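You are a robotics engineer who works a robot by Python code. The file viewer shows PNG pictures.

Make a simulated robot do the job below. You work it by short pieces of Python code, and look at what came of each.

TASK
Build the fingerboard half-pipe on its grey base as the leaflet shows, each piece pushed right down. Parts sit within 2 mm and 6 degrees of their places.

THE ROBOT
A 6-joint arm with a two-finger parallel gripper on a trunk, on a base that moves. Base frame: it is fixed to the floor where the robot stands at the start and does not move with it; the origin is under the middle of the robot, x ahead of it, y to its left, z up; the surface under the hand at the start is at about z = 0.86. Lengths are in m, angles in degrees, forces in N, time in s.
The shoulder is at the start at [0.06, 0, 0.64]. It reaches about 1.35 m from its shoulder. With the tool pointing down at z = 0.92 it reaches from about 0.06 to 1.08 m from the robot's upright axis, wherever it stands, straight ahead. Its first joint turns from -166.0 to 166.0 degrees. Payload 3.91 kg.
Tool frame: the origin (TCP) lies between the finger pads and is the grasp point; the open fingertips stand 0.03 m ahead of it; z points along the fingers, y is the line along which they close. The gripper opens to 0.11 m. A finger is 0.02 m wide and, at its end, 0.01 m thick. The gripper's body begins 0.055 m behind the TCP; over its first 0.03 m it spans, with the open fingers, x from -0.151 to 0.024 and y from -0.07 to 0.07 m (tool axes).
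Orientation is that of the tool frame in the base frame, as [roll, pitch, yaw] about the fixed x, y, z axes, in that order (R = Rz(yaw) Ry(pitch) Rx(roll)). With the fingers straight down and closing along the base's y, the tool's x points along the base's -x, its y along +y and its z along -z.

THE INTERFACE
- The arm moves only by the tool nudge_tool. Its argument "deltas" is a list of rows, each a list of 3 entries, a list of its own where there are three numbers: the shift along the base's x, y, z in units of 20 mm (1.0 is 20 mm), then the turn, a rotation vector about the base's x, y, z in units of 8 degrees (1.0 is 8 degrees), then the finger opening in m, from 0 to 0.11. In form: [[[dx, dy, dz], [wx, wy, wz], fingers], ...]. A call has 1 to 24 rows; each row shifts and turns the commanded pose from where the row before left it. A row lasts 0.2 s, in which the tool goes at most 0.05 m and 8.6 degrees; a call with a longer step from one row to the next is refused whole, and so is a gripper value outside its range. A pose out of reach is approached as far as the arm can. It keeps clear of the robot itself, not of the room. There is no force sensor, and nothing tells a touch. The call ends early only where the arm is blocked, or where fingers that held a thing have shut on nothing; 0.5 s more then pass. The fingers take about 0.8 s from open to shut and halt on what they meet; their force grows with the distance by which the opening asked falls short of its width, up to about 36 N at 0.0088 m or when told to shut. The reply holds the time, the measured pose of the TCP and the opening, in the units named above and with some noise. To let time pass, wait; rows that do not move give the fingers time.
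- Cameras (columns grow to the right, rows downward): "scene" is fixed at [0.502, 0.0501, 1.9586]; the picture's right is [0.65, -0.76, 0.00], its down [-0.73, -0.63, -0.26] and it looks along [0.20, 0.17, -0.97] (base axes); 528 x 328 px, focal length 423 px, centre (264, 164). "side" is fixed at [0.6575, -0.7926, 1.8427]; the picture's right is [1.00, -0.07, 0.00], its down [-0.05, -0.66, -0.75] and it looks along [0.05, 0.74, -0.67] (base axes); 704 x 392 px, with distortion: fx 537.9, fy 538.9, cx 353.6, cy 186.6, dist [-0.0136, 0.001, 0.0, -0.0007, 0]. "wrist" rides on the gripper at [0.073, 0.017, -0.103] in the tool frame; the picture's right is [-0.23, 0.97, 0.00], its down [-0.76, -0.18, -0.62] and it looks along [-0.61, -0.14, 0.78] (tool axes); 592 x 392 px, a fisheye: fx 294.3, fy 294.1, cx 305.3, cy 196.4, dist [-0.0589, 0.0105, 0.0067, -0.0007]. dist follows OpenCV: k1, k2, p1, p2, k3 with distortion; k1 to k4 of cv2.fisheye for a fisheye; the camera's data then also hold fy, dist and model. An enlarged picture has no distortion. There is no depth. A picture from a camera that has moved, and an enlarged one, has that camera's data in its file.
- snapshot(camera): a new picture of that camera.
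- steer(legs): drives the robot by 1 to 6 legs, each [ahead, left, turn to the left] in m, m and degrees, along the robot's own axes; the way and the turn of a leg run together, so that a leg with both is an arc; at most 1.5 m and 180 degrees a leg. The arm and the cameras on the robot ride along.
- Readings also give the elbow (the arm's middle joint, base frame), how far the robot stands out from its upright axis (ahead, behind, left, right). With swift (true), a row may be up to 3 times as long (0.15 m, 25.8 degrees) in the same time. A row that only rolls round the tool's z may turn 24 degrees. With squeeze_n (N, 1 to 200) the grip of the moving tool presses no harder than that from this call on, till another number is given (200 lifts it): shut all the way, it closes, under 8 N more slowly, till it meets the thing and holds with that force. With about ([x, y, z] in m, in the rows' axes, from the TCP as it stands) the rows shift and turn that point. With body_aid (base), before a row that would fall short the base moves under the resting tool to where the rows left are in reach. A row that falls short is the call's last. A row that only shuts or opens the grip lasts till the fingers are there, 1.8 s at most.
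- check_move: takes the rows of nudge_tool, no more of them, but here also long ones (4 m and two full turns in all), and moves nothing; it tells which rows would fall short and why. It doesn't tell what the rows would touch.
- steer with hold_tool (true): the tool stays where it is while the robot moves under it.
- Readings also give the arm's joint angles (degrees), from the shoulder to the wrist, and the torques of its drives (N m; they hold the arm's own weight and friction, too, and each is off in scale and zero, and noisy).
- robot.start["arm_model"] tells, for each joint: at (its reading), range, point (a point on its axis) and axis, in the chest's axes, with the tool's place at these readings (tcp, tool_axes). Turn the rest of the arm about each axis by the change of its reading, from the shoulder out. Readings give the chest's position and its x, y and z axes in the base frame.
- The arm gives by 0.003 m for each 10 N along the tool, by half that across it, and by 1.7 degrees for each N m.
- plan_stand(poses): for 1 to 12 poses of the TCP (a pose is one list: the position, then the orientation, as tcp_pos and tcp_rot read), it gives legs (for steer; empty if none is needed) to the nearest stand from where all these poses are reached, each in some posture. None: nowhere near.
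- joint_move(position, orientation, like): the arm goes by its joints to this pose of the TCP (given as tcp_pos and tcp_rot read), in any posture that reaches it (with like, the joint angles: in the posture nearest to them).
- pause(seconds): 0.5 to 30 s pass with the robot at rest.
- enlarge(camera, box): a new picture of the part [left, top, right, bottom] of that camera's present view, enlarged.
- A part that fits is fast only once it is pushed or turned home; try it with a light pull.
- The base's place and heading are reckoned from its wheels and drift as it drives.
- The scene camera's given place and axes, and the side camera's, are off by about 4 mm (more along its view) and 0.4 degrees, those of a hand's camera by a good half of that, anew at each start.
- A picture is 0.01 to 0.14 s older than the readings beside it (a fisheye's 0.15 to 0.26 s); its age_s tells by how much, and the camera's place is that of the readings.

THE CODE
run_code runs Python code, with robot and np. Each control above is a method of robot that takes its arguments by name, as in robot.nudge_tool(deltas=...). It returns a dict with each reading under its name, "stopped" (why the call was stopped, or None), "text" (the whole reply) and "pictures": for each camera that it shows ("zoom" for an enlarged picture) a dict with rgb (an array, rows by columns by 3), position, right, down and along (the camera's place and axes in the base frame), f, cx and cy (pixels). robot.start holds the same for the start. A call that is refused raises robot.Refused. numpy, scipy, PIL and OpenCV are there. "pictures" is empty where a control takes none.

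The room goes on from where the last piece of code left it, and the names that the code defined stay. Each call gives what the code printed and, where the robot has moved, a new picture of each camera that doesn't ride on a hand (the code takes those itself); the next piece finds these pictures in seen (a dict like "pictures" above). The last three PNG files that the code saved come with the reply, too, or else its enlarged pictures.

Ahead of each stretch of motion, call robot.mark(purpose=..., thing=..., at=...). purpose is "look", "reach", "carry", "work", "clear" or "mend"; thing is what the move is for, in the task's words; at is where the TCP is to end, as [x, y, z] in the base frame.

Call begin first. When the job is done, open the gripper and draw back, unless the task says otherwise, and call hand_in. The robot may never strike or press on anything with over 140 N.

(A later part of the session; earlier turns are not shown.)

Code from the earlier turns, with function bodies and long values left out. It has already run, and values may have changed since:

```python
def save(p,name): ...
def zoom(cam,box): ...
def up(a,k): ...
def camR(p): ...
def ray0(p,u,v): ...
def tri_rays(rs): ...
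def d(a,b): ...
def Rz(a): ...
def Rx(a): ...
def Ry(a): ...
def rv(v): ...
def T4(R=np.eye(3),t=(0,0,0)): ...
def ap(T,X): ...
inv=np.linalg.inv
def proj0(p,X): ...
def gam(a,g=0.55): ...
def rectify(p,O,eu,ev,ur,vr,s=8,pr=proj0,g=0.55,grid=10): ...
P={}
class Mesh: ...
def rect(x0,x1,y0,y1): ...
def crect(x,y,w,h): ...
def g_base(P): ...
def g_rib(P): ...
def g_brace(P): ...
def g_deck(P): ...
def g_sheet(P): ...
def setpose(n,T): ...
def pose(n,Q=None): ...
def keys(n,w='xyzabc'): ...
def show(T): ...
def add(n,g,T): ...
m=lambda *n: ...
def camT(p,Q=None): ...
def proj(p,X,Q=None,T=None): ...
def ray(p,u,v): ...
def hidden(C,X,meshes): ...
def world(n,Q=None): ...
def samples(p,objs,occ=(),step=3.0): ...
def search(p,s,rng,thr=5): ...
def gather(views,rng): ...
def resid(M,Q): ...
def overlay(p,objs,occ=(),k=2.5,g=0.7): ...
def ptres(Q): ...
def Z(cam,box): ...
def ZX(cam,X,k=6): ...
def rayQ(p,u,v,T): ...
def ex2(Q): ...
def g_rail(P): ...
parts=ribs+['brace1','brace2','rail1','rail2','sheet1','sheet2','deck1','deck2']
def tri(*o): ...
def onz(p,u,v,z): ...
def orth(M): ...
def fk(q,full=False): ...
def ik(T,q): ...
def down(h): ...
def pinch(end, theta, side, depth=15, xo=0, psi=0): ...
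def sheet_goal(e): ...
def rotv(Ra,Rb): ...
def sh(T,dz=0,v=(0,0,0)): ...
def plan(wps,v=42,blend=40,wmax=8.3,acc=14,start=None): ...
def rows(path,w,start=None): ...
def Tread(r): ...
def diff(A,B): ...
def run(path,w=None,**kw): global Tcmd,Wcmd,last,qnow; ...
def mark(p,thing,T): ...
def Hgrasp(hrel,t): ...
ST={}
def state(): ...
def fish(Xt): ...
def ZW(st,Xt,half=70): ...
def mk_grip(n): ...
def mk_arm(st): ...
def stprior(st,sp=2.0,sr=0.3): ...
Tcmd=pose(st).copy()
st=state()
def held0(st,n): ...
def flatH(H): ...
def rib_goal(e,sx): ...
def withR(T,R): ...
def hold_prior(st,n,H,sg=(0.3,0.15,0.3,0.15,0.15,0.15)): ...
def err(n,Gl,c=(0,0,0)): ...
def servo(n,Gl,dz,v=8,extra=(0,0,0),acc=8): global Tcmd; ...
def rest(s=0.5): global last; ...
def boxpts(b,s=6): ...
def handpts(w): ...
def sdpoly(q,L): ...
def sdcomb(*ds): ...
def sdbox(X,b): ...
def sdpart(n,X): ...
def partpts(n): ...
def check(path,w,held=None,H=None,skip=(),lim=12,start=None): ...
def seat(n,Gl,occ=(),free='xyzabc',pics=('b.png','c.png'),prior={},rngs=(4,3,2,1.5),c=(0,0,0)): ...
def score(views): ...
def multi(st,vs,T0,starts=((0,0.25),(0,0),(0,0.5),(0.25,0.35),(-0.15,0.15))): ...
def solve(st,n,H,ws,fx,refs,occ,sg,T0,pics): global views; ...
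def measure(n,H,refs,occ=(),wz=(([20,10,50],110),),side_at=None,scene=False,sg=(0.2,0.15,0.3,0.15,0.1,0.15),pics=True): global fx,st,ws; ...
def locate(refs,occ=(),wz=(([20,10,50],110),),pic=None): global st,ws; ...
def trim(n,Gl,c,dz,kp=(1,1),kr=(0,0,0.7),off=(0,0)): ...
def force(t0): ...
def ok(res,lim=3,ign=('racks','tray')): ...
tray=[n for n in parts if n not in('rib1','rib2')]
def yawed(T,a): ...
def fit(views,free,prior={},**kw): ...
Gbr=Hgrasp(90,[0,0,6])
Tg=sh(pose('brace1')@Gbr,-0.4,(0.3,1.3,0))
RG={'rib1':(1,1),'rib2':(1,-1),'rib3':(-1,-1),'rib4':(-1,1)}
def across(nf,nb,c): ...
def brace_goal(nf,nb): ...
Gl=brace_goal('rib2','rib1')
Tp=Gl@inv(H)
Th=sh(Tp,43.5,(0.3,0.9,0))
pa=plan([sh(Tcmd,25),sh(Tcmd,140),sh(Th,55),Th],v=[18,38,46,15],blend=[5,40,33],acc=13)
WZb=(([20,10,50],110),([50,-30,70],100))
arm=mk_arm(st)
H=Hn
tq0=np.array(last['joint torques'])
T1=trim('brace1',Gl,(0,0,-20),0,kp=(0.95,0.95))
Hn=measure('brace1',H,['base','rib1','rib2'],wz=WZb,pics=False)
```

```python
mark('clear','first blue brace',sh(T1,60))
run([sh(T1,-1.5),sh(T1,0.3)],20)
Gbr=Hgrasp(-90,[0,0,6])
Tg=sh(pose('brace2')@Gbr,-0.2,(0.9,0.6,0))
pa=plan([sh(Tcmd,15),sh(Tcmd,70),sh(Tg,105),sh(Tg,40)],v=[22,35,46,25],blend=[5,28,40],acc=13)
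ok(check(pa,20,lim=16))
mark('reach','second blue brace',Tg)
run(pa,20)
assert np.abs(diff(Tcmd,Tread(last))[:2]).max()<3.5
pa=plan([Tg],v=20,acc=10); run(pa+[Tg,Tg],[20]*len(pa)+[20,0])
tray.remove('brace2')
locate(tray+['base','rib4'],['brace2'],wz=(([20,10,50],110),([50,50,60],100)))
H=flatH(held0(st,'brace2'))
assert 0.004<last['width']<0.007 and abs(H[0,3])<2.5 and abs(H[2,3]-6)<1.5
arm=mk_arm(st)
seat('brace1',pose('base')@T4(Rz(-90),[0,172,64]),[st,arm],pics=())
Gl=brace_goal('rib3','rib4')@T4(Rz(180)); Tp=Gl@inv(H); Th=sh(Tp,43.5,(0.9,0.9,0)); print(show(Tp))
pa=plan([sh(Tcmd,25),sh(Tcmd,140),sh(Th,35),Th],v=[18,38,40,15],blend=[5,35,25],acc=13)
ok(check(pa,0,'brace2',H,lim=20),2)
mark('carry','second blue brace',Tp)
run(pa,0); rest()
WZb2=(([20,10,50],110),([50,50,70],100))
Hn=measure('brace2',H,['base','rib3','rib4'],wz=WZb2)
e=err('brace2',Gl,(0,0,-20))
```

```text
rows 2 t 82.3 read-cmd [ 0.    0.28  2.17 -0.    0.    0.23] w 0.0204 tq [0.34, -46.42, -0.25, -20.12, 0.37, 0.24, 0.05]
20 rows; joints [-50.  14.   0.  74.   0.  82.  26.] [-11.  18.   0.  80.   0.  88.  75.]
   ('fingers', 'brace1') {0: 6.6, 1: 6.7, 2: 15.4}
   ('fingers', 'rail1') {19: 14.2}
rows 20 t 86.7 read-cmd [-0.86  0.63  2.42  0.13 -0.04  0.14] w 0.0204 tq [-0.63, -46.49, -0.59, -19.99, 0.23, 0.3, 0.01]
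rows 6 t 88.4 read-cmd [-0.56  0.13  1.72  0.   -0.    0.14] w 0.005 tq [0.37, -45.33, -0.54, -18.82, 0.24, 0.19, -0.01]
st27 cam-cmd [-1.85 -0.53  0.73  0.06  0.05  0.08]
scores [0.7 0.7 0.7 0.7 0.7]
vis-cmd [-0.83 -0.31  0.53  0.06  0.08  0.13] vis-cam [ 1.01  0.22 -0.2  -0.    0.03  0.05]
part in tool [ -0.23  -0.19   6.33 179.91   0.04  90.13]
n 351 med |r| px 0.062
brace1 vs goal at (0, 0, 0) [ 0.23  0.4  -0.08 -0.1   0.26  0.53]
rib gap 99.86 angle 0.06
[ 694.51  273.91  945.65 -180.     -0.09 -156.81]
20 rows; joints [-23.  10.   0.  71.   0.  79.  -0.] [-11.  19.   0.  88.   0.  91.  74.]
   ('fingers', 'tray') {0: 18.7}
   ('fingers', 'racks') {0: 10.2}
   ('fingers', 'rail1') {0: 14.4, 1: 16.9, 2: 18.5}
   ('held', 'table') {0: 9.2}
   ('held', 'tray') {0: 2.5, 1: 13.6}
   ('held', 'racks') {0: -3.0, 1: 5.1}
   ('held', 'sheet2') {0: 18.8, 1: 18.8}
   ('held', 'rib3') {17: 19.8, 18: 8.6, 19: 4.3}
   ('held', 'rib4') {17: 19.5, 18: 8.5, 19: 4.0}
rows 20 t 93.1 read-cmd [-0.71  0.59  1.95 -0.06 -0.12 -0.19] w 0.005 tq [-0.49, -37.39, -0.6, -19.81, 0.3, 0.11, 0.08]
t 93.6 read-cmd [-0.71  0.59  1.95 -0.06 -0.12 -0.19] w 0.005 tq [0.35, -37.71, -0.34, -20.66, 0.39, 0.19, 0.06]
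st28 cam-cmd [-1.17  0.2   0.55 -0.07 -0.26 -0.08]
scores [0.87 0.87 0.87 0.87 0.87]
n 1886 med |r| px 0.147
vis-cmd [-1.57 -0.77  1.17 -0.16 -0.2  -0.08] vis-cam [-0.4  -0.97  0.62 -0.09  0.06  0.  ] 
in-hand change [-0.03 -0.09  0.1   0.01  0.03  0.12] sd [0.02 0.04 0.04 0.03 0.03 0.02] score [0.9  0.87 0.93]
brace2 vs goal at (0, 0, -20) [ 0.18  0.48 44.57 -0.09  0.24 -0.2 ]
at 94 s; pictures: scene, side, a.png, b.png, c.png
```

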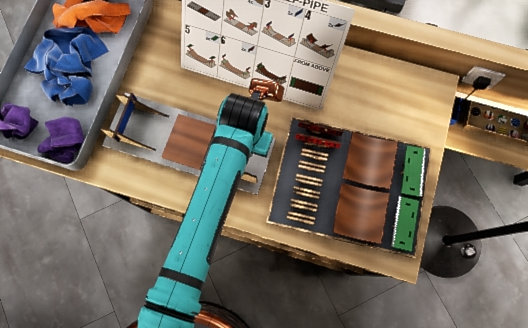

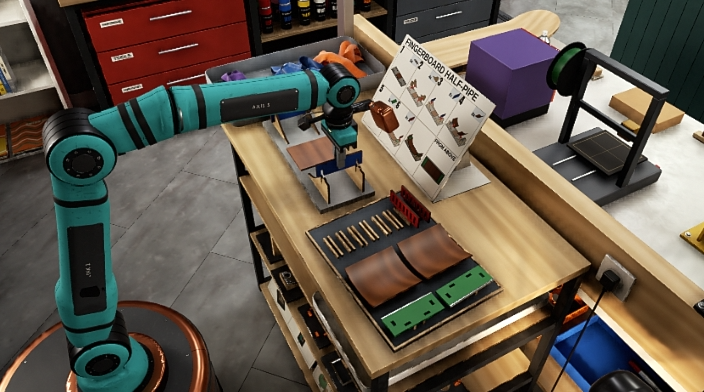

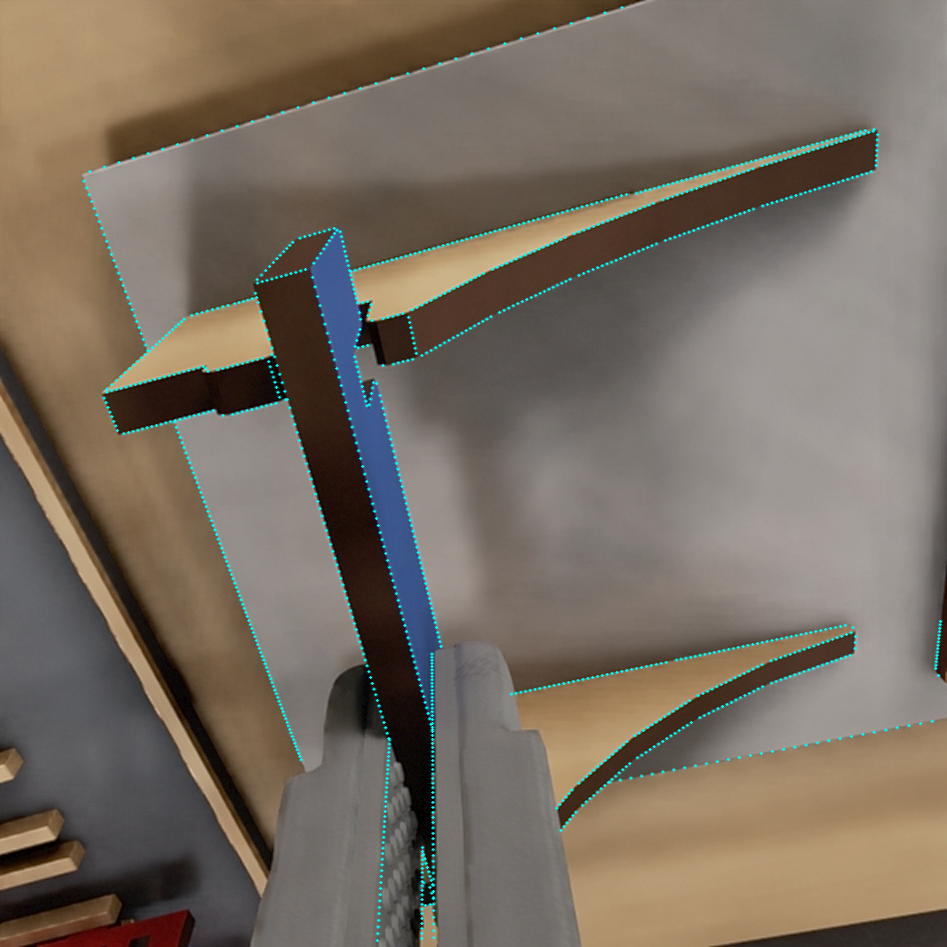

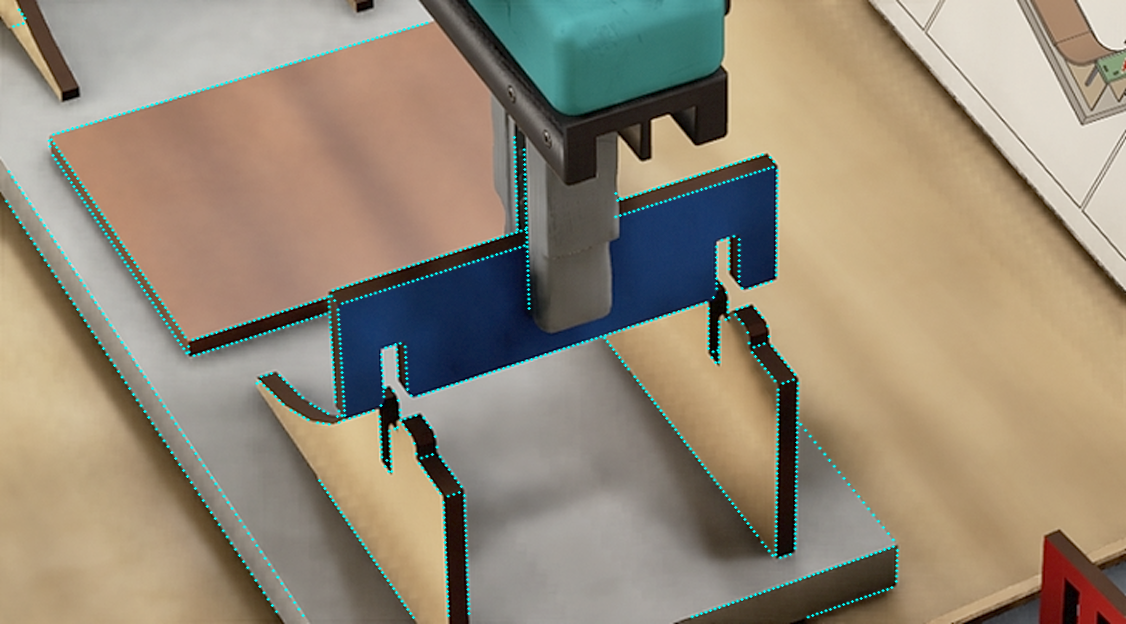

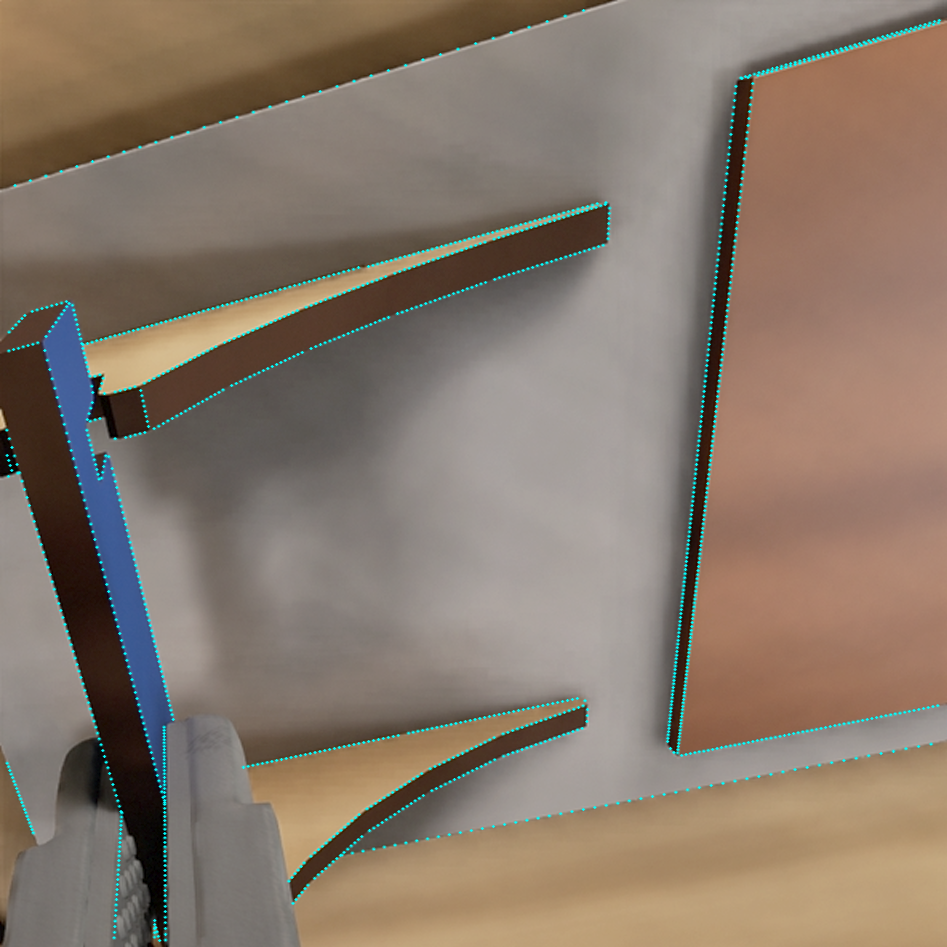

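```python
H=Hn
tq0=np.array(last['joint torques'])
T1=trim('brace2',Gl,(0,0,-20),0,kp=(0.8,0.6),kr=(0,0,0.4))
run([sh(T1,z) for z in(42,37.5,31,25,21,18.5,16)])
if force(tq0)<4:
    mark('work','second blue brace',Tp)
    run([sh(T1,z) for z in(13,9,5,1,-2,-4.5,-4.5)]); force(tq0)
else: rest()
Hn=measure('brace2',H,['base','rib3','rib4'],wz=WZb2,pics=False)
e=err('brace2',Gl,(0,0,-20))
# what lies under the sheets, from earlier wrist pictures
save(np.vstack([gam(up(ST[k]['full']['rgb'][:280],2.2),0.45) for k in('st17','st24')]),'b.png')
save(np.vstack([gam(up(ST[k]['full']['rgb'][:280],2.2),0.45) for k in('st19','st27')]),'c.png')
```

```text
rows 7 t 95.3 read-cmd [-1.13  0.    1.42 -0.06 -0.12 -0.27] w 0.005 tq [0.13, -37.86, -0.84, -20.15, 0.39, 0.16, -0.03]
push N 0.2
rows 7 t 96.8 read-cmd [-1.43 -0.8   7.02 -0.06 -0.12 -0.27] w 0.005 tq [0.48, -30.5, -0.61, -14.66, 0.6, 0.4, 0.09]
push N 10.7
st29 cam-cmd [-1.05 -0.95  6.72 -0.02 -0.17 -0.13]
scores [0.66 0.66 0.66 0.66 0.66]
n 1792 med |r| px 0.229
vis-cmd [-1.26 -0.24  5.97 -0.46  0.3  -0.04] vis-cam [-0.21  0.71 -0.75 -0.43  0.47  0.09] 
in-hand change [ 0.04 -0.05  0.49 -0.06 -0.28 -0.12] sd [0.04 0.04 0.04 0.04 0.04 0.03] score [0.71 0.68 0.65]
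brace2 vs goal at (0, 0, -20) [ 0.33 -0.02 -0.18  0.22  0.26  0.04]
at 97 s; pictures: scene, side, a.png, b.png, c.png
```

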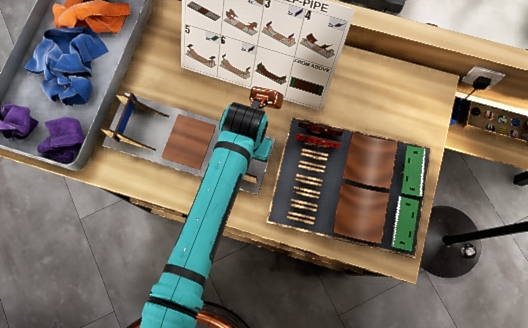

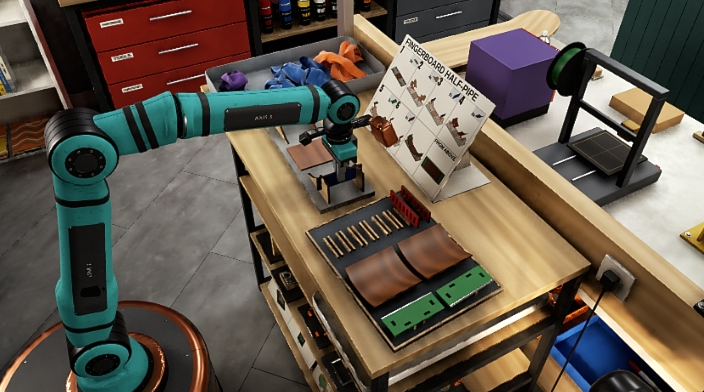

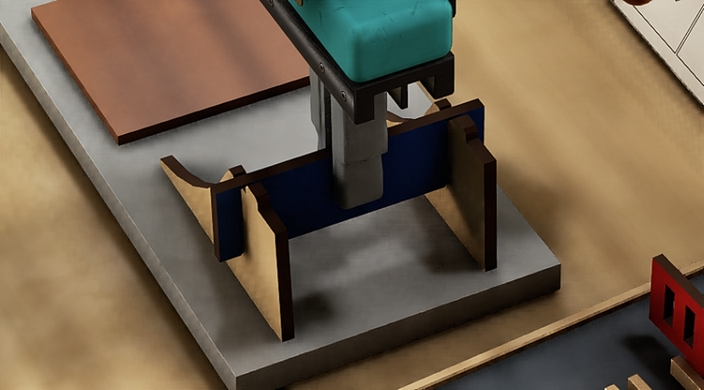

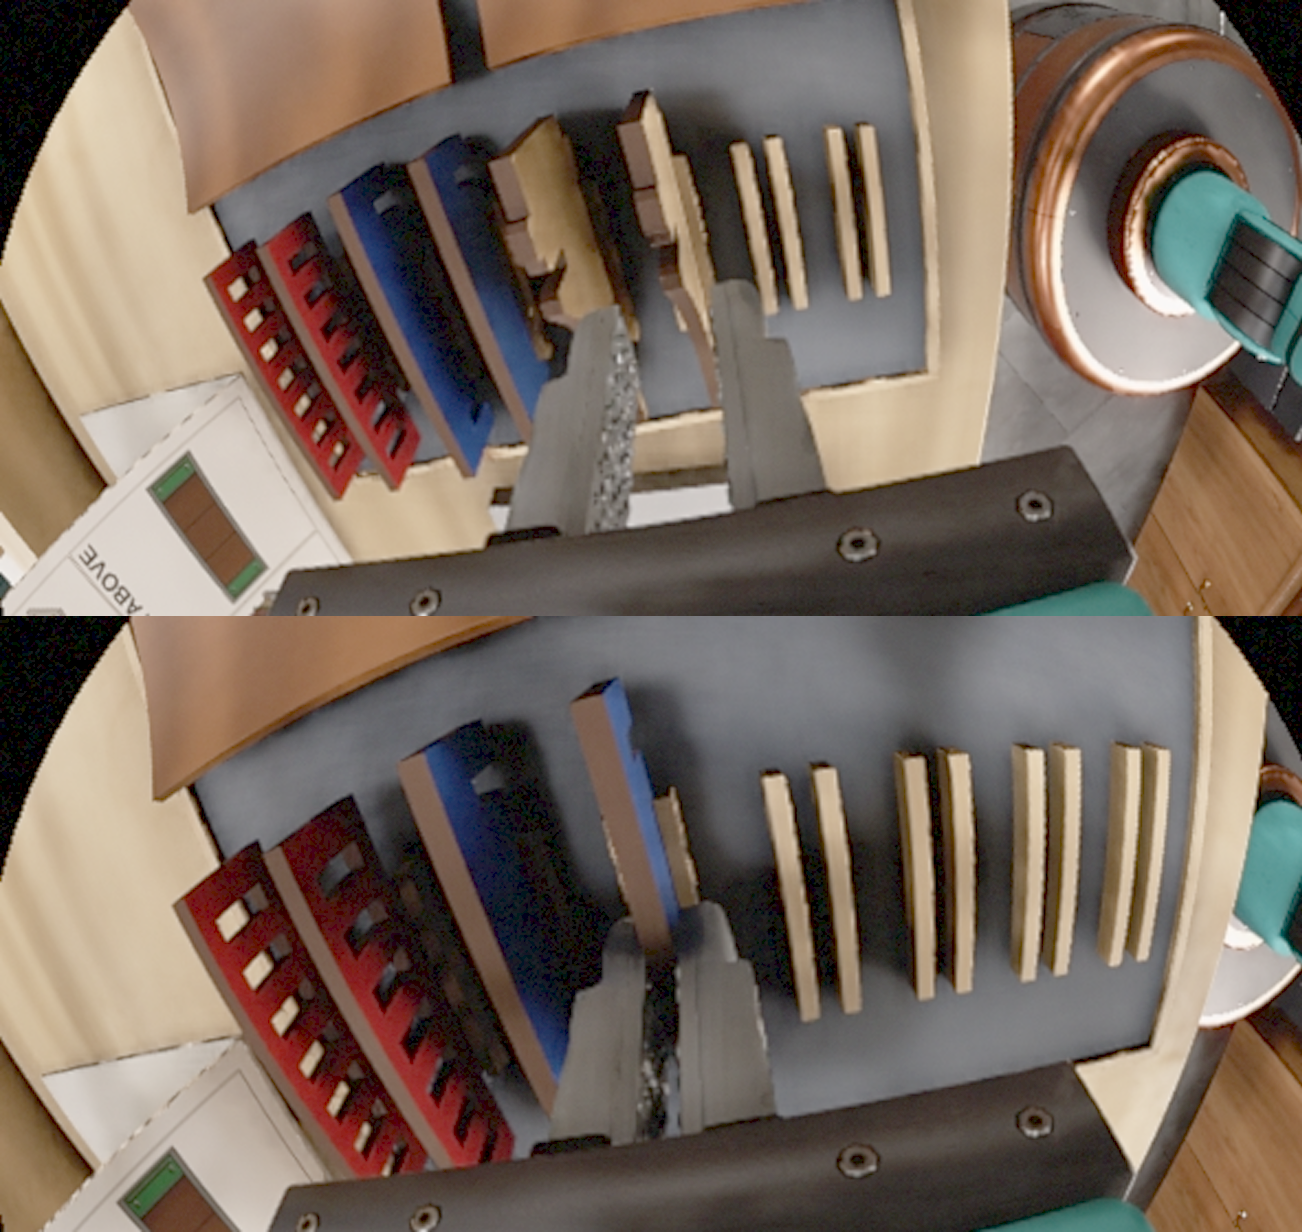

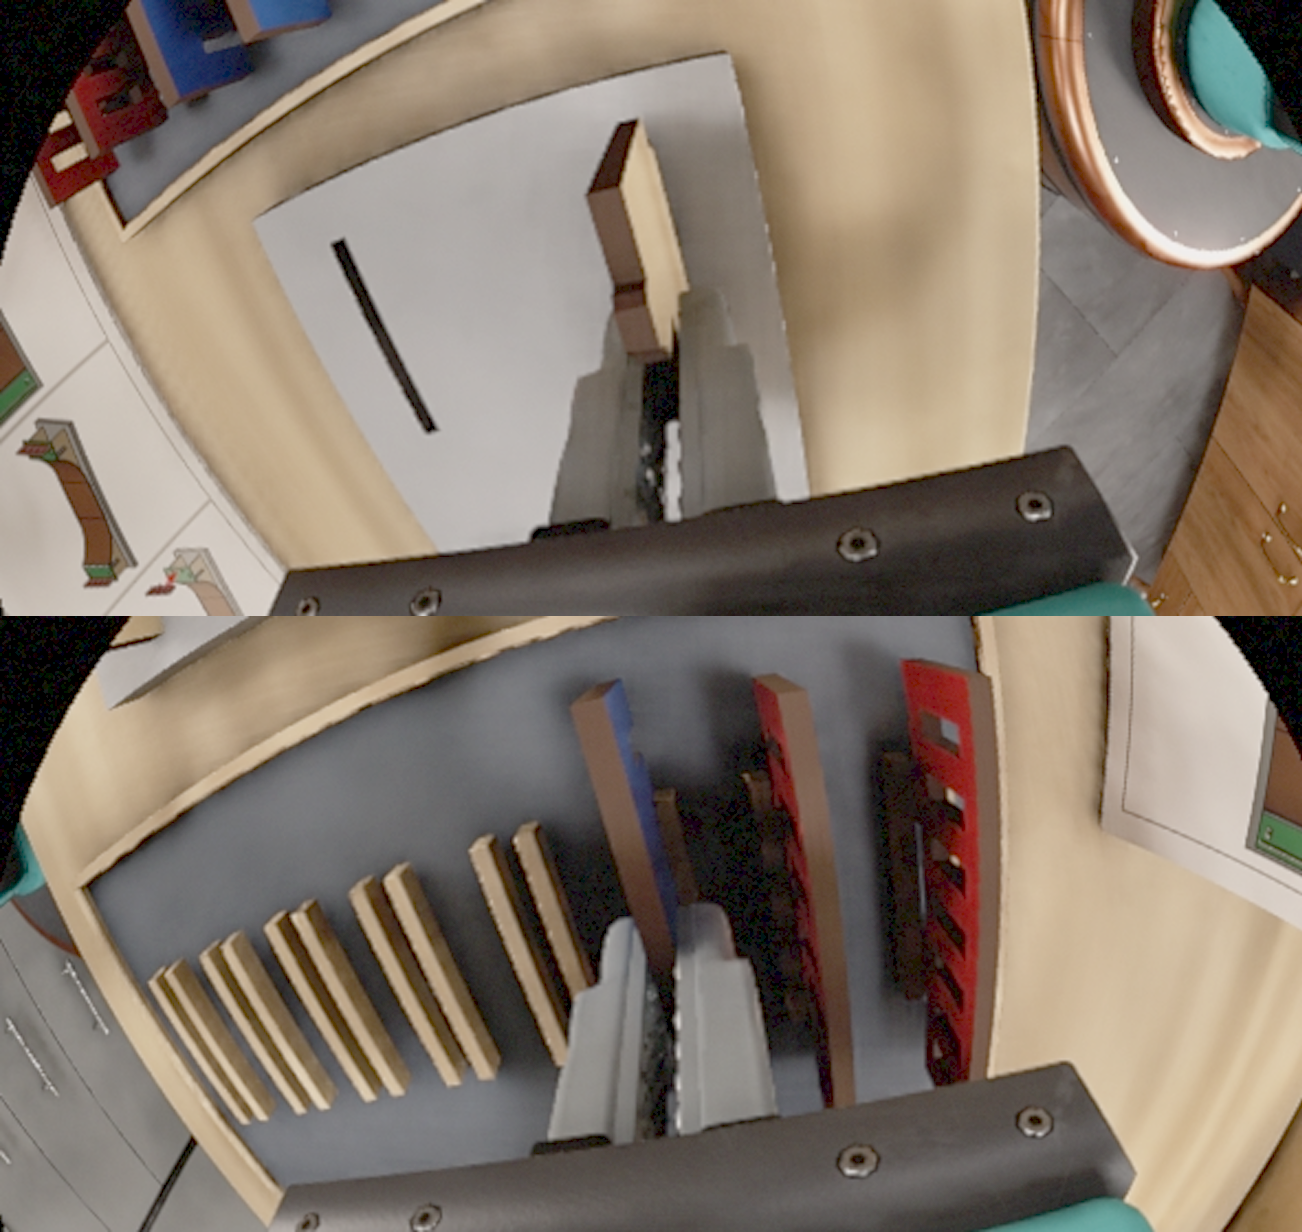

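```python
def pinch2(end,theta,depth=16,xo=0,psi=0):
    T=pinch(end,theta,1,depth,xo,psi); upn=T[:3,1]*np.sign(T[2,1])
    T[:3,3]+=upn*depth*np.tan(np.radians(theta-(30-np.degrees(depth/2/122))))/2; return T
def along(T,dz,dy=0,dx=0): return T@T4(np.eye(3),[dx,dy,dz])
def sheet_hold(e,phi,gap=0.6,dz=0):
    piv=np.array([0,e*76.5,3.9]); R=Rx(e*phi)
    return pose('base')@T4(np.eye(3),[0,e*gap,dz])@T4(R,piv-R@piv)@sheet_goal(e)
Tg=pose('sheet1')@pinch2(1,33,16,-10)
print('grasp'); check([along(Tg,-28),Tg],12,lim=25,start=along(Tg,-28))
for th,psi in((38,0),(40,0),(34,10),(34,-10)):
    T=pose('sheet2')@pinch2(-1,th,15,0,psi); print('sheet2',th,psi); check([along(T,-28),T],13,lim=15,start=along(T,-28))
Hs=inv(pinch2(1,26.2,16,-10))
for phi in(3,4,5):
    T=sheet_hold(1,phi,0.6,0.5)@inv(Hs); print('place',phi); check([T],4,'sheet1',Hs,start=T,lim=25)
Ts=sh(T1,0.5)
pa=plan([sh(Ts,15),sh(Ts,75),sh(along(Tg,-45),45),along(Tg,-28)],v=[22,35,42,20],blend=[5,30,25],acc=12,start=Ts)
check(pa,20,lim=25,start=Ts)
print(robot.check_move(deltas=rows(pa+[Tg],20))['text'])
```

```text
grasp
2 rows; joints [-19.   6.   0. 110. -64.  67.  18.] [-17.   7.   0. 111. -62.  69.  19.]
   ('fingers', 'tray') {0: 19.3, 1: 4.0}
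   ('fingers', 'racks') {0: 22.7, 1: 22.3}
   ('fingers', 'sheet1') {0: 12.4, 1: 2.9}
   ('body', 'racks') {0: 23.3, 1: 8.0}
   ('body', 'rail1') {0: 16.5, 1: 16.5}
   ('fingers', 'table') {1: 10.8}
   ('body', 'tray') {1: 16.5}
   ('body', 'table') {1: 23.3}
   ('wrist', 'rib3') {1: 21.6}
sheet2 38 0
2 rows; joints [ 10.  40.   0.  53.  42. 113. -32.] [ 11.  42.   0.  58.  43. 116. -30.]
   ('fingers', 'sheet2') {0: 13.5, 1: 2.7}
   ('fingers', 'deck2') {0: 6.9, 1: 2.9}
   ('fingers', 'tray') {1: 4.4}
   ('fingers', 'table') {1: 11.2}
   ('body', 'deck2') {1: 6.6}
sheet2 40 0
2 rows; joints [ 10.  40.   0.  53.  41. 112. -32.] [ 11.  42.   0.  58.  41. 115. -31.]
   ('fingers', 'sheet2') {0: 13.5, 1: 2.4}
   ('fingers', 'deck2') {0: 7.8, 1: 3.8}
   ('fingers', 'tray') {1: 4.5}
   ('fingers', 'table') {1: 11.4}
   ('body', 'deck2') {1: 9.1}
sheet2 34 10
2 rows; joints [  9.  45.   0.  44.  42. 125. -31.] [ 10.  48.   0.  51.  43. 128. -28.]
   ('fingers', 'sheet2') {0: 11.6, 1: 3.0}
   ('fingers', 'deck2') {0: 4.8, 1: 1.0}
   ('fingers', 'tray') {1: 3.3}
   ('body', 'deck2') {1: 0.5}
   ('fingers', 'table') {1: 10.2}
sheet2 34 -10
2 rows; joints [ 12.  37.   0.  61.  50. 105. -33.] [ 13.  39.   0.  65.  50. 108. -32.]
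   ('fingers', 'sheet2') {0: 11.6, 1: 3.0}
   ('fingers', 'deck2') {0: 5.0, 1: 1.3}
   ('fingers', 'tray') {1: 3.3}
   ('body', 'deck2') {1: -0.3}
   ('fingers', 'table') {1: 10.2}
place 3
1 rows; joints [-56.  22.   0.  77. -26.  98.  33.] [-56.  22.   0.  77. -26.  98.  33.]
   ('fingers', 'brace1') {0: 0.5}
   ('held', 'base') {0: 1.3}
   ('held', 'flat') {0: 0.7}
   ('held', 'table') {0: 17.3}
   ('held', 'rib1') {0: 0.3}
   ('held', 'rib2') {0: 0.3}
   ('held', 'brace1') {0: 9.6}
place 4
1 rows; joints [-56.  22.   0.  77. -25.  98.  33.] [-56.  22.   0.  77. -25.  98.  33.]
   ('fingers', 'brace1') {0: 1.8}
   ('held', 'base') {0: 0.9}
   ('held', 'flat') {0: 0.7}
   ('held', 'table') {0: 16.9}
   ('held', 'rib1') {0: 0.3}
   ('held', 'rib2') {0: 0.3}
   ('held', 'brace1') {0: 11.4}
place 5
1 rows; joints [-56.  22.   0.  77. -24.  97.  33.] [-56.  22.   0.  77. -24.  97.  33.]
   ('fingers', 'brace1') {0: 3.6}
   ('held', 'base') {0: 0.5}
   ('held', 'flat') {0: 0.7}
   ('held', 'table') {0: 16.5}
   ('held', 'rib1') {0: 0.3}
   ('held', 'rib2') {0: 0.3}
   ('held', 'brace1') {0: 13.1}
15 rows; joints [-23.   4.   0.  86. -62.  69.  -1.] [-19.  10.   0. 110.   0.  85.  18.]
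   ('fingers', 'brace2') {0: 6.9, 1: 6.8, 2: 14.5}
   ('fingers', 'sheet1') {13: 16.5, 14: 13.9}
   ('body', 'rail1') {13: 17.8, 14: 16.5}
   ('fingers', 'tray') {13: 21.4, 14: 15.9}
   ('fingers', 'racks') {13: 23.7, 14: 18.8}
   ('fingers', 'table') {14: 22.7}
   ('body', 'racks') {14: 23.3}
every row is in reach
at 97 s; pictures: scene, side
```

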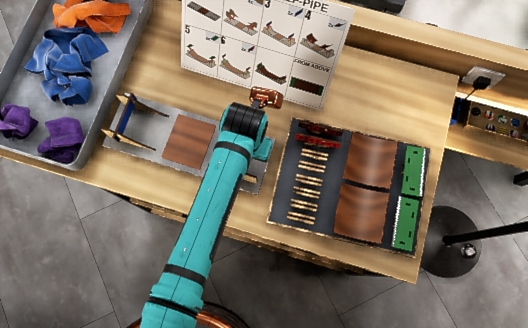

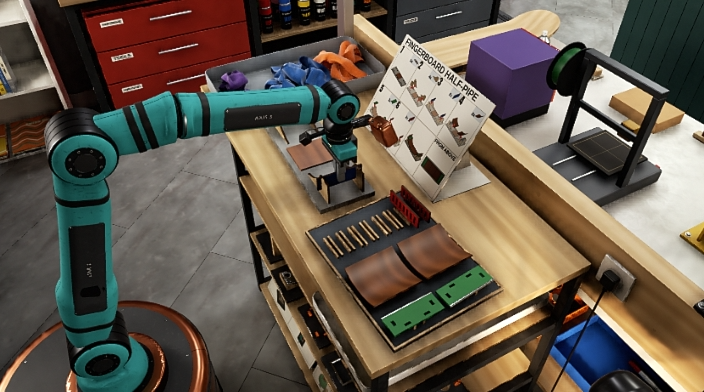

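```python
mark('clear','second blue brace',sh(T1,60))
run([sh(T1,-1.5),Ts],20)
OFF=np.array([1.0,0.6,-0.4])
pa=plan([sh(Ts,15),sh(Ts,75),sh(along(Tg,-45),45,OFF),sh(along(Tg,-28),0,OFF)],v=[22,35,42,20],blend=[5,30,25],acc=12)
mark('reach','first curved sheet',Tg)
run(pa,[20]*6+[12]*(len(pa)-6)); rest()
locate(['sheet1','sheet2','deck1','deck2'],['rail1','rail2'],wz=(([0,0,50],110),([40,10,60],110)),pic='a.png')
p=ZW(st,[0,20,70],60); save(gam(up(p['rgb'],1.6),0.45),'b.png')
arm=mk_arm(st); p=ZX('side',Tg[:3,3]+[0,20,20],4); save(overlay(p,[st],[arm]+parts,k=1.8),'c.png')
```

```text
rows 2 t 97.6 read-cmd [-1.13 -0.6   1.82 -0.19 -0.07 -0.27] w 0.0201 tq [0.57, -38.16, -0.42, -20.27, 0.48, 0.33, -0.13]
rows 15 t 101.1 read-cmd [-1.08  0.21  2.61 -0.12 -0.18  0.24] w 0.0122 tq [0.75, -31.62, -0.47, -19.37, -0.55, 0.54, 0.09]
t 101.6 read-cmd [-0.68  0.21  2.61 -0.12 -0.18  0.24] w 0.0122 tq [-0.53, -32.51, -0.53, -19.32, -0.72, 0.59, 0.14]
st30 cam-cmd [-2.04 -0.35  2.39 -0.01 -0.13  0.19]
scores [0.84 0.84 0.84 0.84 0.84]
vis-cmd [-2.39  0.93  0.66 -0.01  0.01  0.12] vis-cam [-0.35  1.28 -1.73  0.    0.13 -0.06]
at 102 s; pictures: scene, side, a.png, b.png, c.png
```

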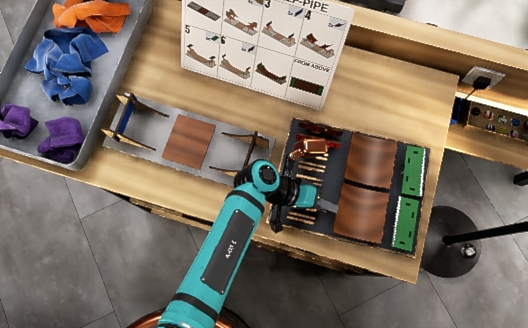

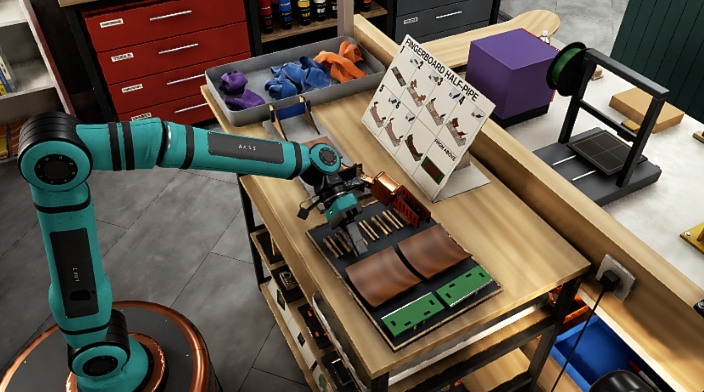

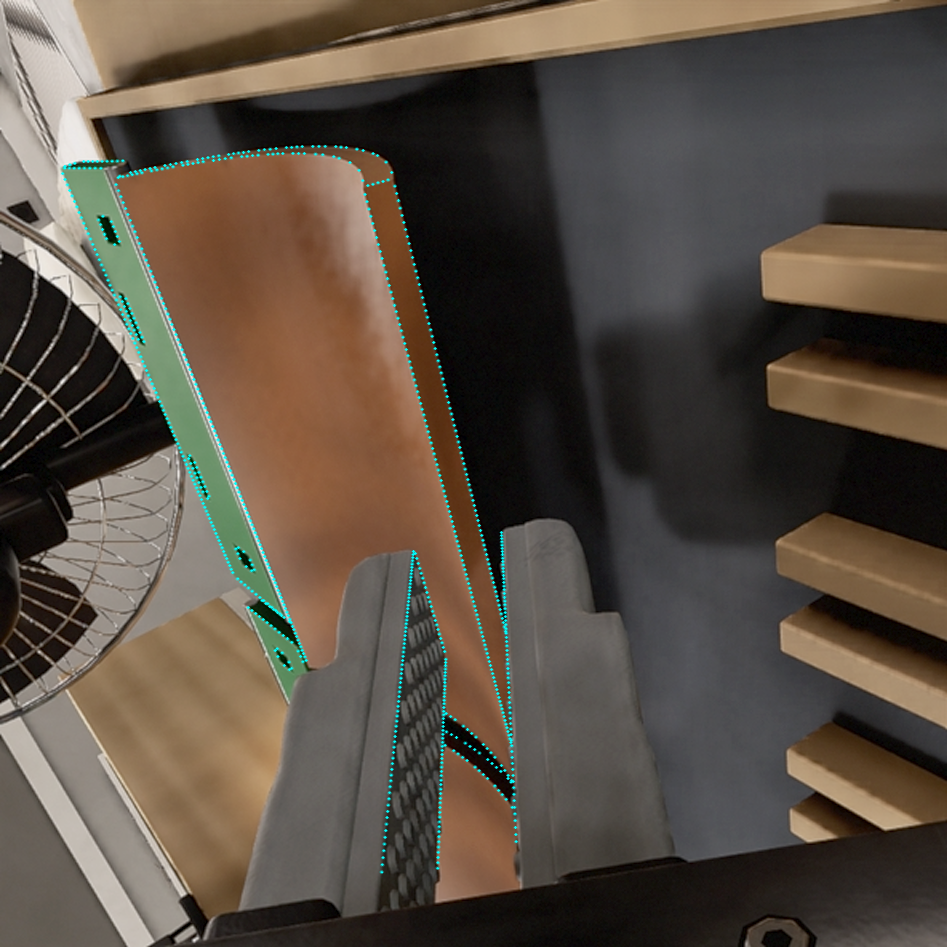

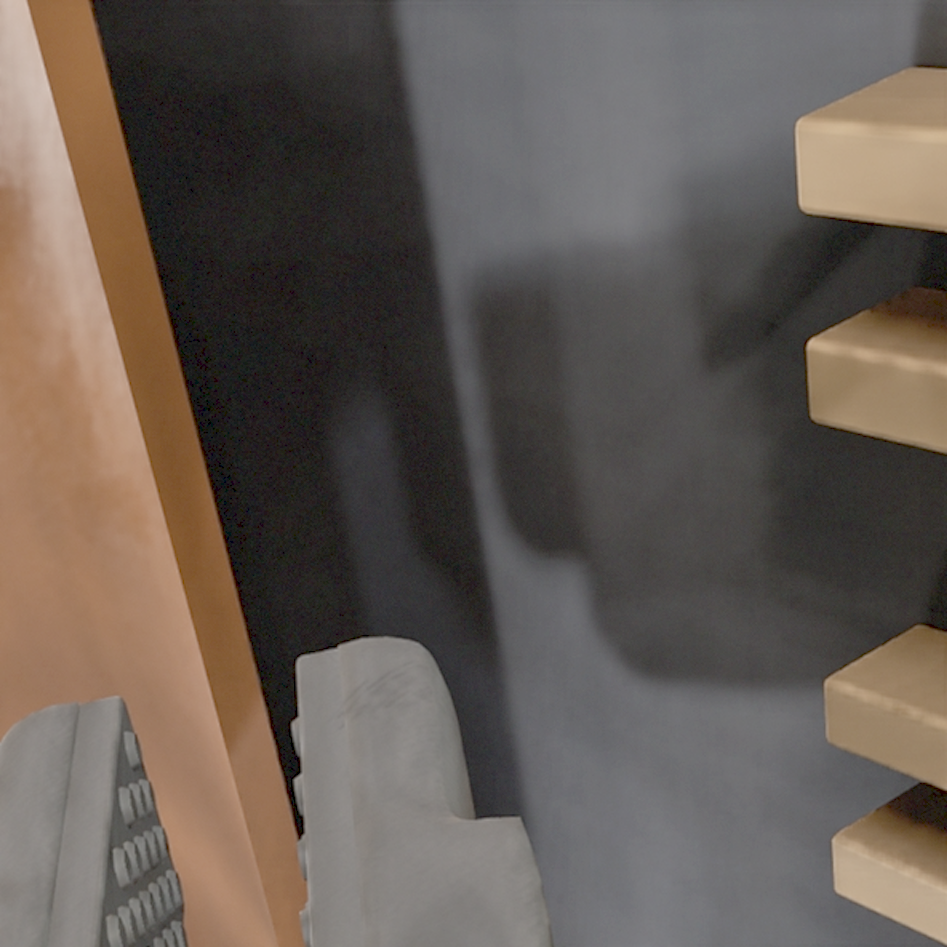

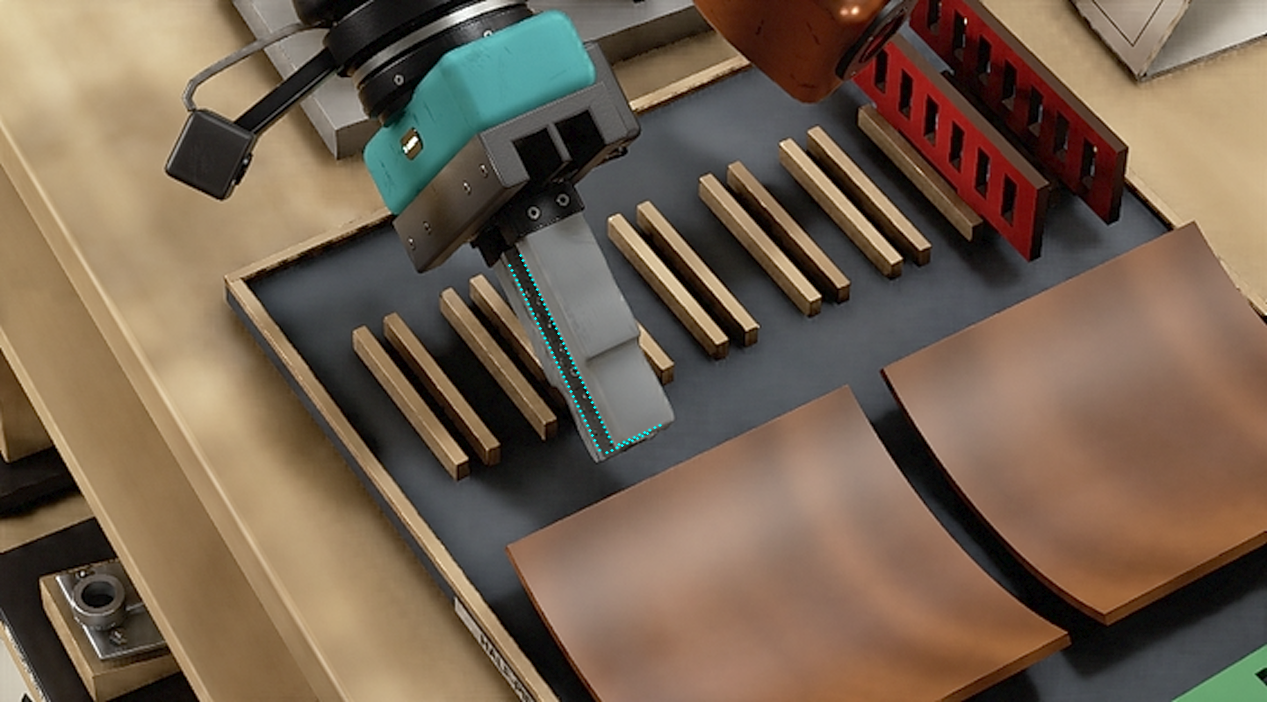

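```python
OFF=-diff(Tcmd,pose(st))[:3]
tq0=np.array(last['joint torques'])
Tc=sh(Tg,0,OFF)
pa=plan([Tc],v=10,acc=6); run(pa+[Tc],12); force(tq0)
assert np.abs(diff(Tg,Tread(last))[:3]-[0.5,0,1.5]).max()<3
run([Tc],0); force(tq0)
locate(['sheet2','deck1','deck2'],['sheet1'],wz=(([0,0,50],110),([40,10,60],110)))
Ts1=pose('sheet1'); arm=mk_arm(st)
fx=seat('sheet1',Ts1,[st,arm],rngs=(6,4,3,2,1.5))
save(overlay(ws[1],[st,'sheet1'],k=1.6),'a.png')
print(show(inv(pose('sheet1'))@pose(st)),show(inv(Hs)))
```

```text
rows 6 t 103.0 read-cmd [-0.93 -0.04  2.41 -0.12 -0.18  0.24] w 0.0122 tq [0.08, -33.86, -0.16, -18.26, -0.67, 0.57, 0.11]
push N -0.4
rows 1 t 103.5 read-cmd [-1.53 -1.74  3.91 -1.   -0.64  0.24] w 0.004 tq [-1.88, -26.74, -0.07, -13.32, 2.02, -0.19, -0.02]
push N 9.8
st31 cam-cmd [-1.79 -1.29  2.82 -1.   -0.57  0.29]
scores [0.24 0.76 0.24 0.86 0.25]
vis-cmd [-2.5  -0.76  1.51 -0.44 -0.33  0.23] vis-cam [-0.71  0.53 -1.31  0.56  0.24 -0.06]
n 977 med |r| px 0.069
sheet1 vs goal at (0, 0, 0) [-0.15 -0.3   0.3   2.56 -0.06  0.09]
[ -10.59   72.06   20.14 -119.9     0.03 -179.86] [ -10.     73.56   20.52 -116.2     0.   -180.  ]
at 104 s; pictures: scene, side, b.png, c.png, a.png
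```

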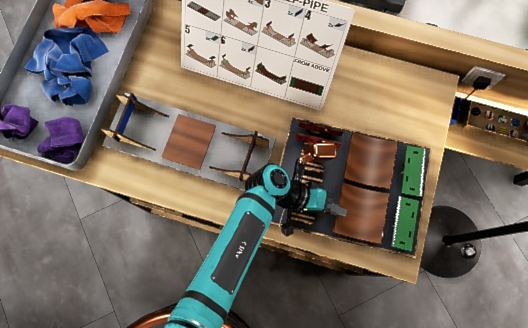

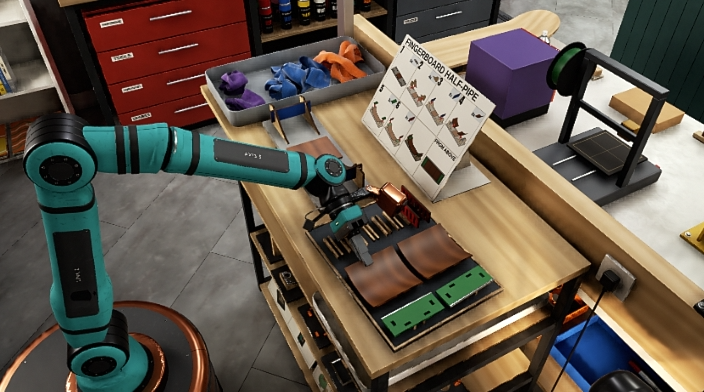

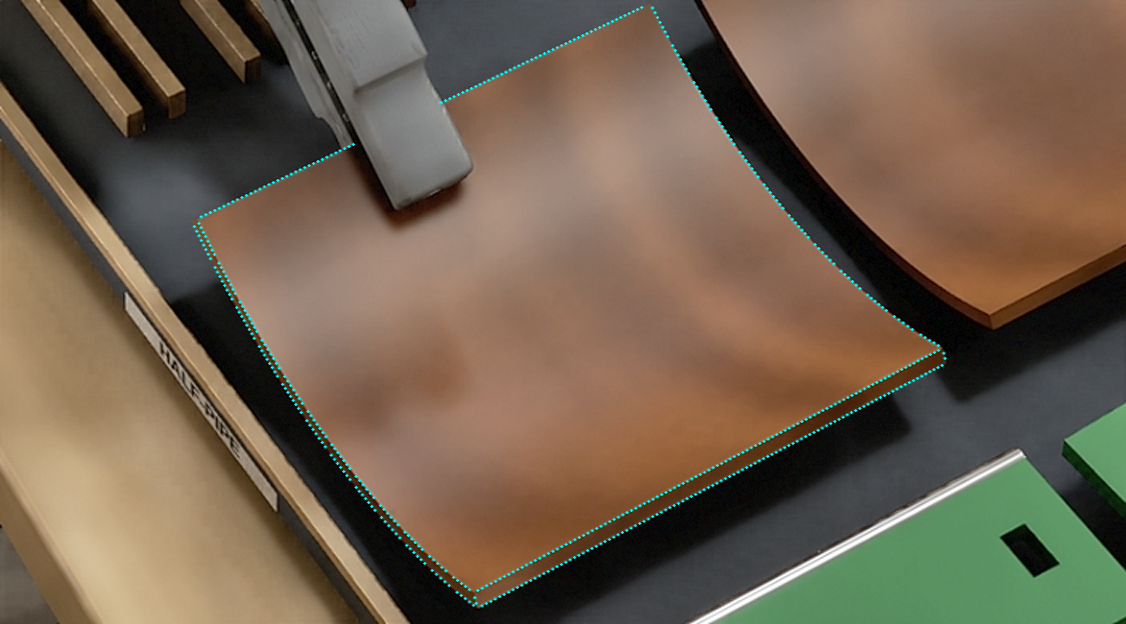

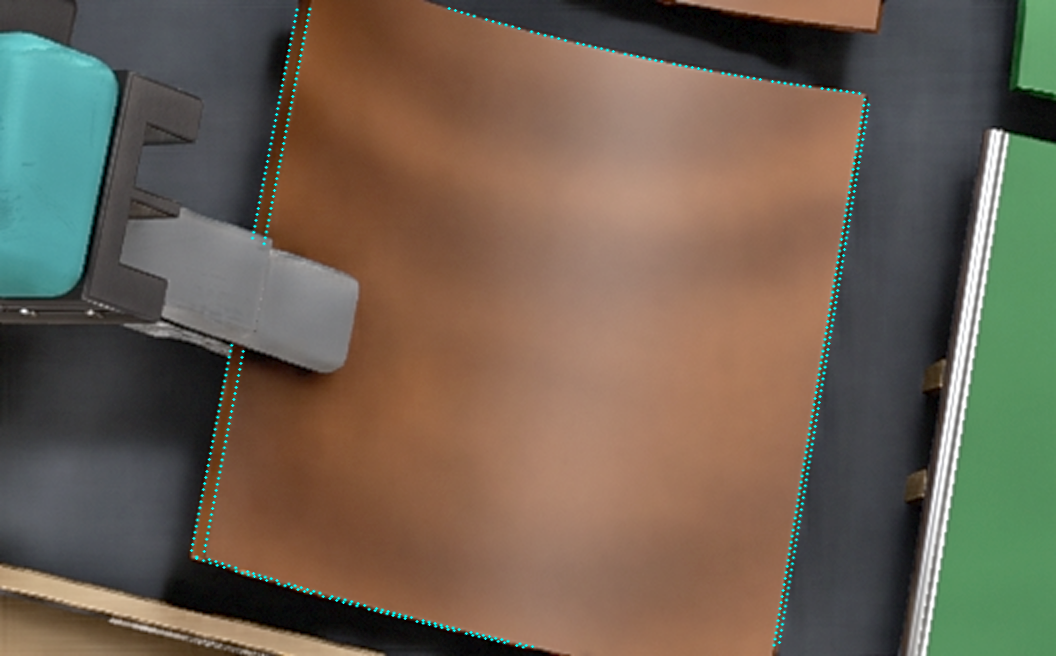

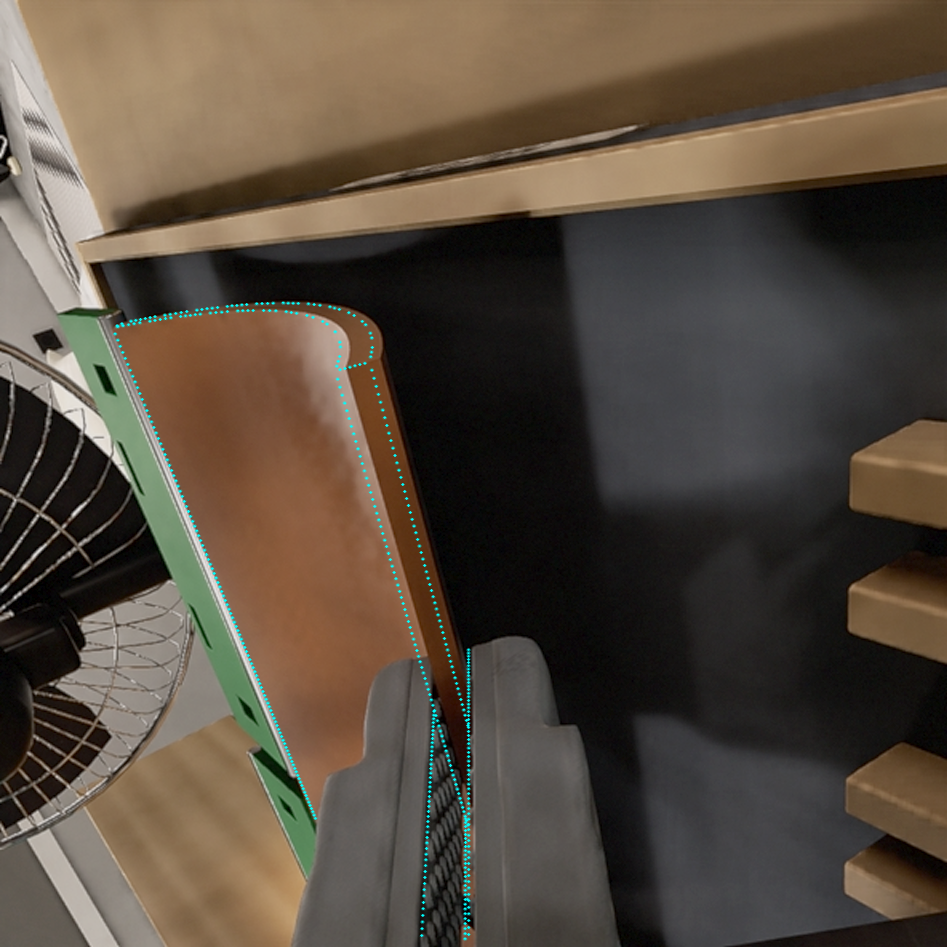

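```python
H=inv(pinch2(1,25.9,17.5,-10.6))
Gl=sheet_hold(1,4.2,0.6,0.4); Tp=Gl@inv(H); Th=sh(Tp,20,(1.5,0,0))
Tm=T4(rv(rotv(Tcmd[:3,:3],Th[:3,:3])*0.3)@Tcmd[:3,:3],Tcmd[:3,3]+[0,0,155])
pa=plan([sh(Tcmd,30),Tm,sh(Th,85),Th],v=[12,35,44,18],blend=[5,45,45],acc=11)
res=check(pa,0,'sheet1',H,lim=30)
print(len(pa)); print(robot.check_move(deltas=rows(pa[::2],0))['text'])
```

```text
27 rows; joints [-56.   3.   0.  68. -63.  67.   1.] [-16.  22.   0. 110. -25. 106.  32.]
   ('fingers', 'table') {0: 16.1, 1: 24.6}
   ('fingers', 'tray') {0: 9.3, 1: 17.8, 2: 29.5}
   ('fingers', 'racks') {0: 29.0}
   ('body', 'table') {0: 25.2}
   ('body', 'tray') {0: 18.5, 1: 26.9}
   ('body', 'racks') {0: 10.0, 1: 18.4}
   ('body', 'rail1') {0: 14.8, 1: 14.8, 2: 16.8, 3: 26.2}
   ('wrist', 'rib3') {0: 23.6}
   ('held', 'table') {0: 9.1, 1: 17.5, 2: 29.3}
   ('held', 'tray') {0: 2.3, 1: 10.7, 2: 22.4}
   ('held', 'sheet2') {0: 11.5, 1: 11.5, 2: 12.5, 3: 19.6}
   ('held', 'deck1') {0: 26.0, 1: 26.0, 2: 28.6}
   ('fingers', 'brace1') {24: 28.9, 25: 15.9, 26: 12.6}
   ('held', 'rib2') {24: 29.8, 25: 20.3, 26: 17.1}
   ('held', 'flat') {25: 20.0, 26: 14.7}
   ('held', 'rib1') {25: 20.8, 26: 17.7}
   ('held', 'brace1') {25: 25.1, 26: 22.8}
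   ('fingers', 'rib2') {25: 30.0, 26: 28.4}
   ('held', 'base') {25: 26.0, 26: 20.7}
27
every row is in reach
at 104 s; pictures: scene, side
```

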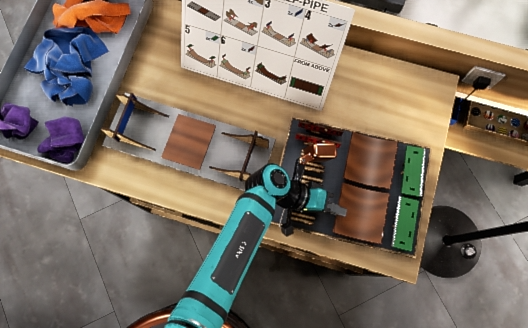

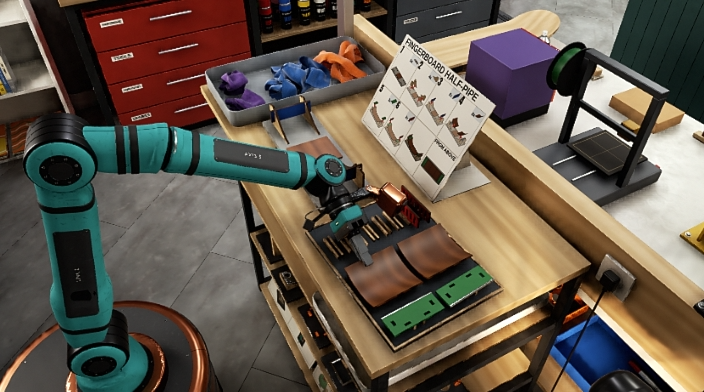

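```python
mark('carry','first curved sheet',Tp)
run(plan([sh(Tcmd,60)],v=18,acc=9))
st=state(); P[st+'.w']+=1; setpose(st,sh(Tcmd,0,-OFF)); setpose('sheet1',pose(st)@H); arm=mk_arm(st)
fx=seat('sheet1',pose('sheet1'),[st,arm],rngs=(9,6,4,3,2,1.5))
print(show(inv(pose('sheet1'))@pose(st)),show(inv(H)))
p=ZW(st,[30,25,70],110); save(gam(up(p['rgb'],1.6),0.5),'a.png')
```

```text
rows 6 t 105.4 read-cmd [-0.83 -0.04  1.91  0.1   0.05  0.04] w 0.0031 tq [-0.37, -32.23, -0.25, -19.72, -0.72, 0.48, 0.16]
st32 cam-cmd [-0.97  0.17  2.29 -0.02 -0.07  0.27]
n 1080 med |r| px 0.113
sheet1 vs goal at (0, 0, 0) [-0.22 -0.89 -1.17  0.79  0.09  0.05]
[ -10.34   73.43   19.95 -115.11    0.09  179.95] [ -10.6    72.24   19.81 -115.9     0.   -180.  ]
at 105 s; pictures: scene, side, b.png, c.png, a.png
```

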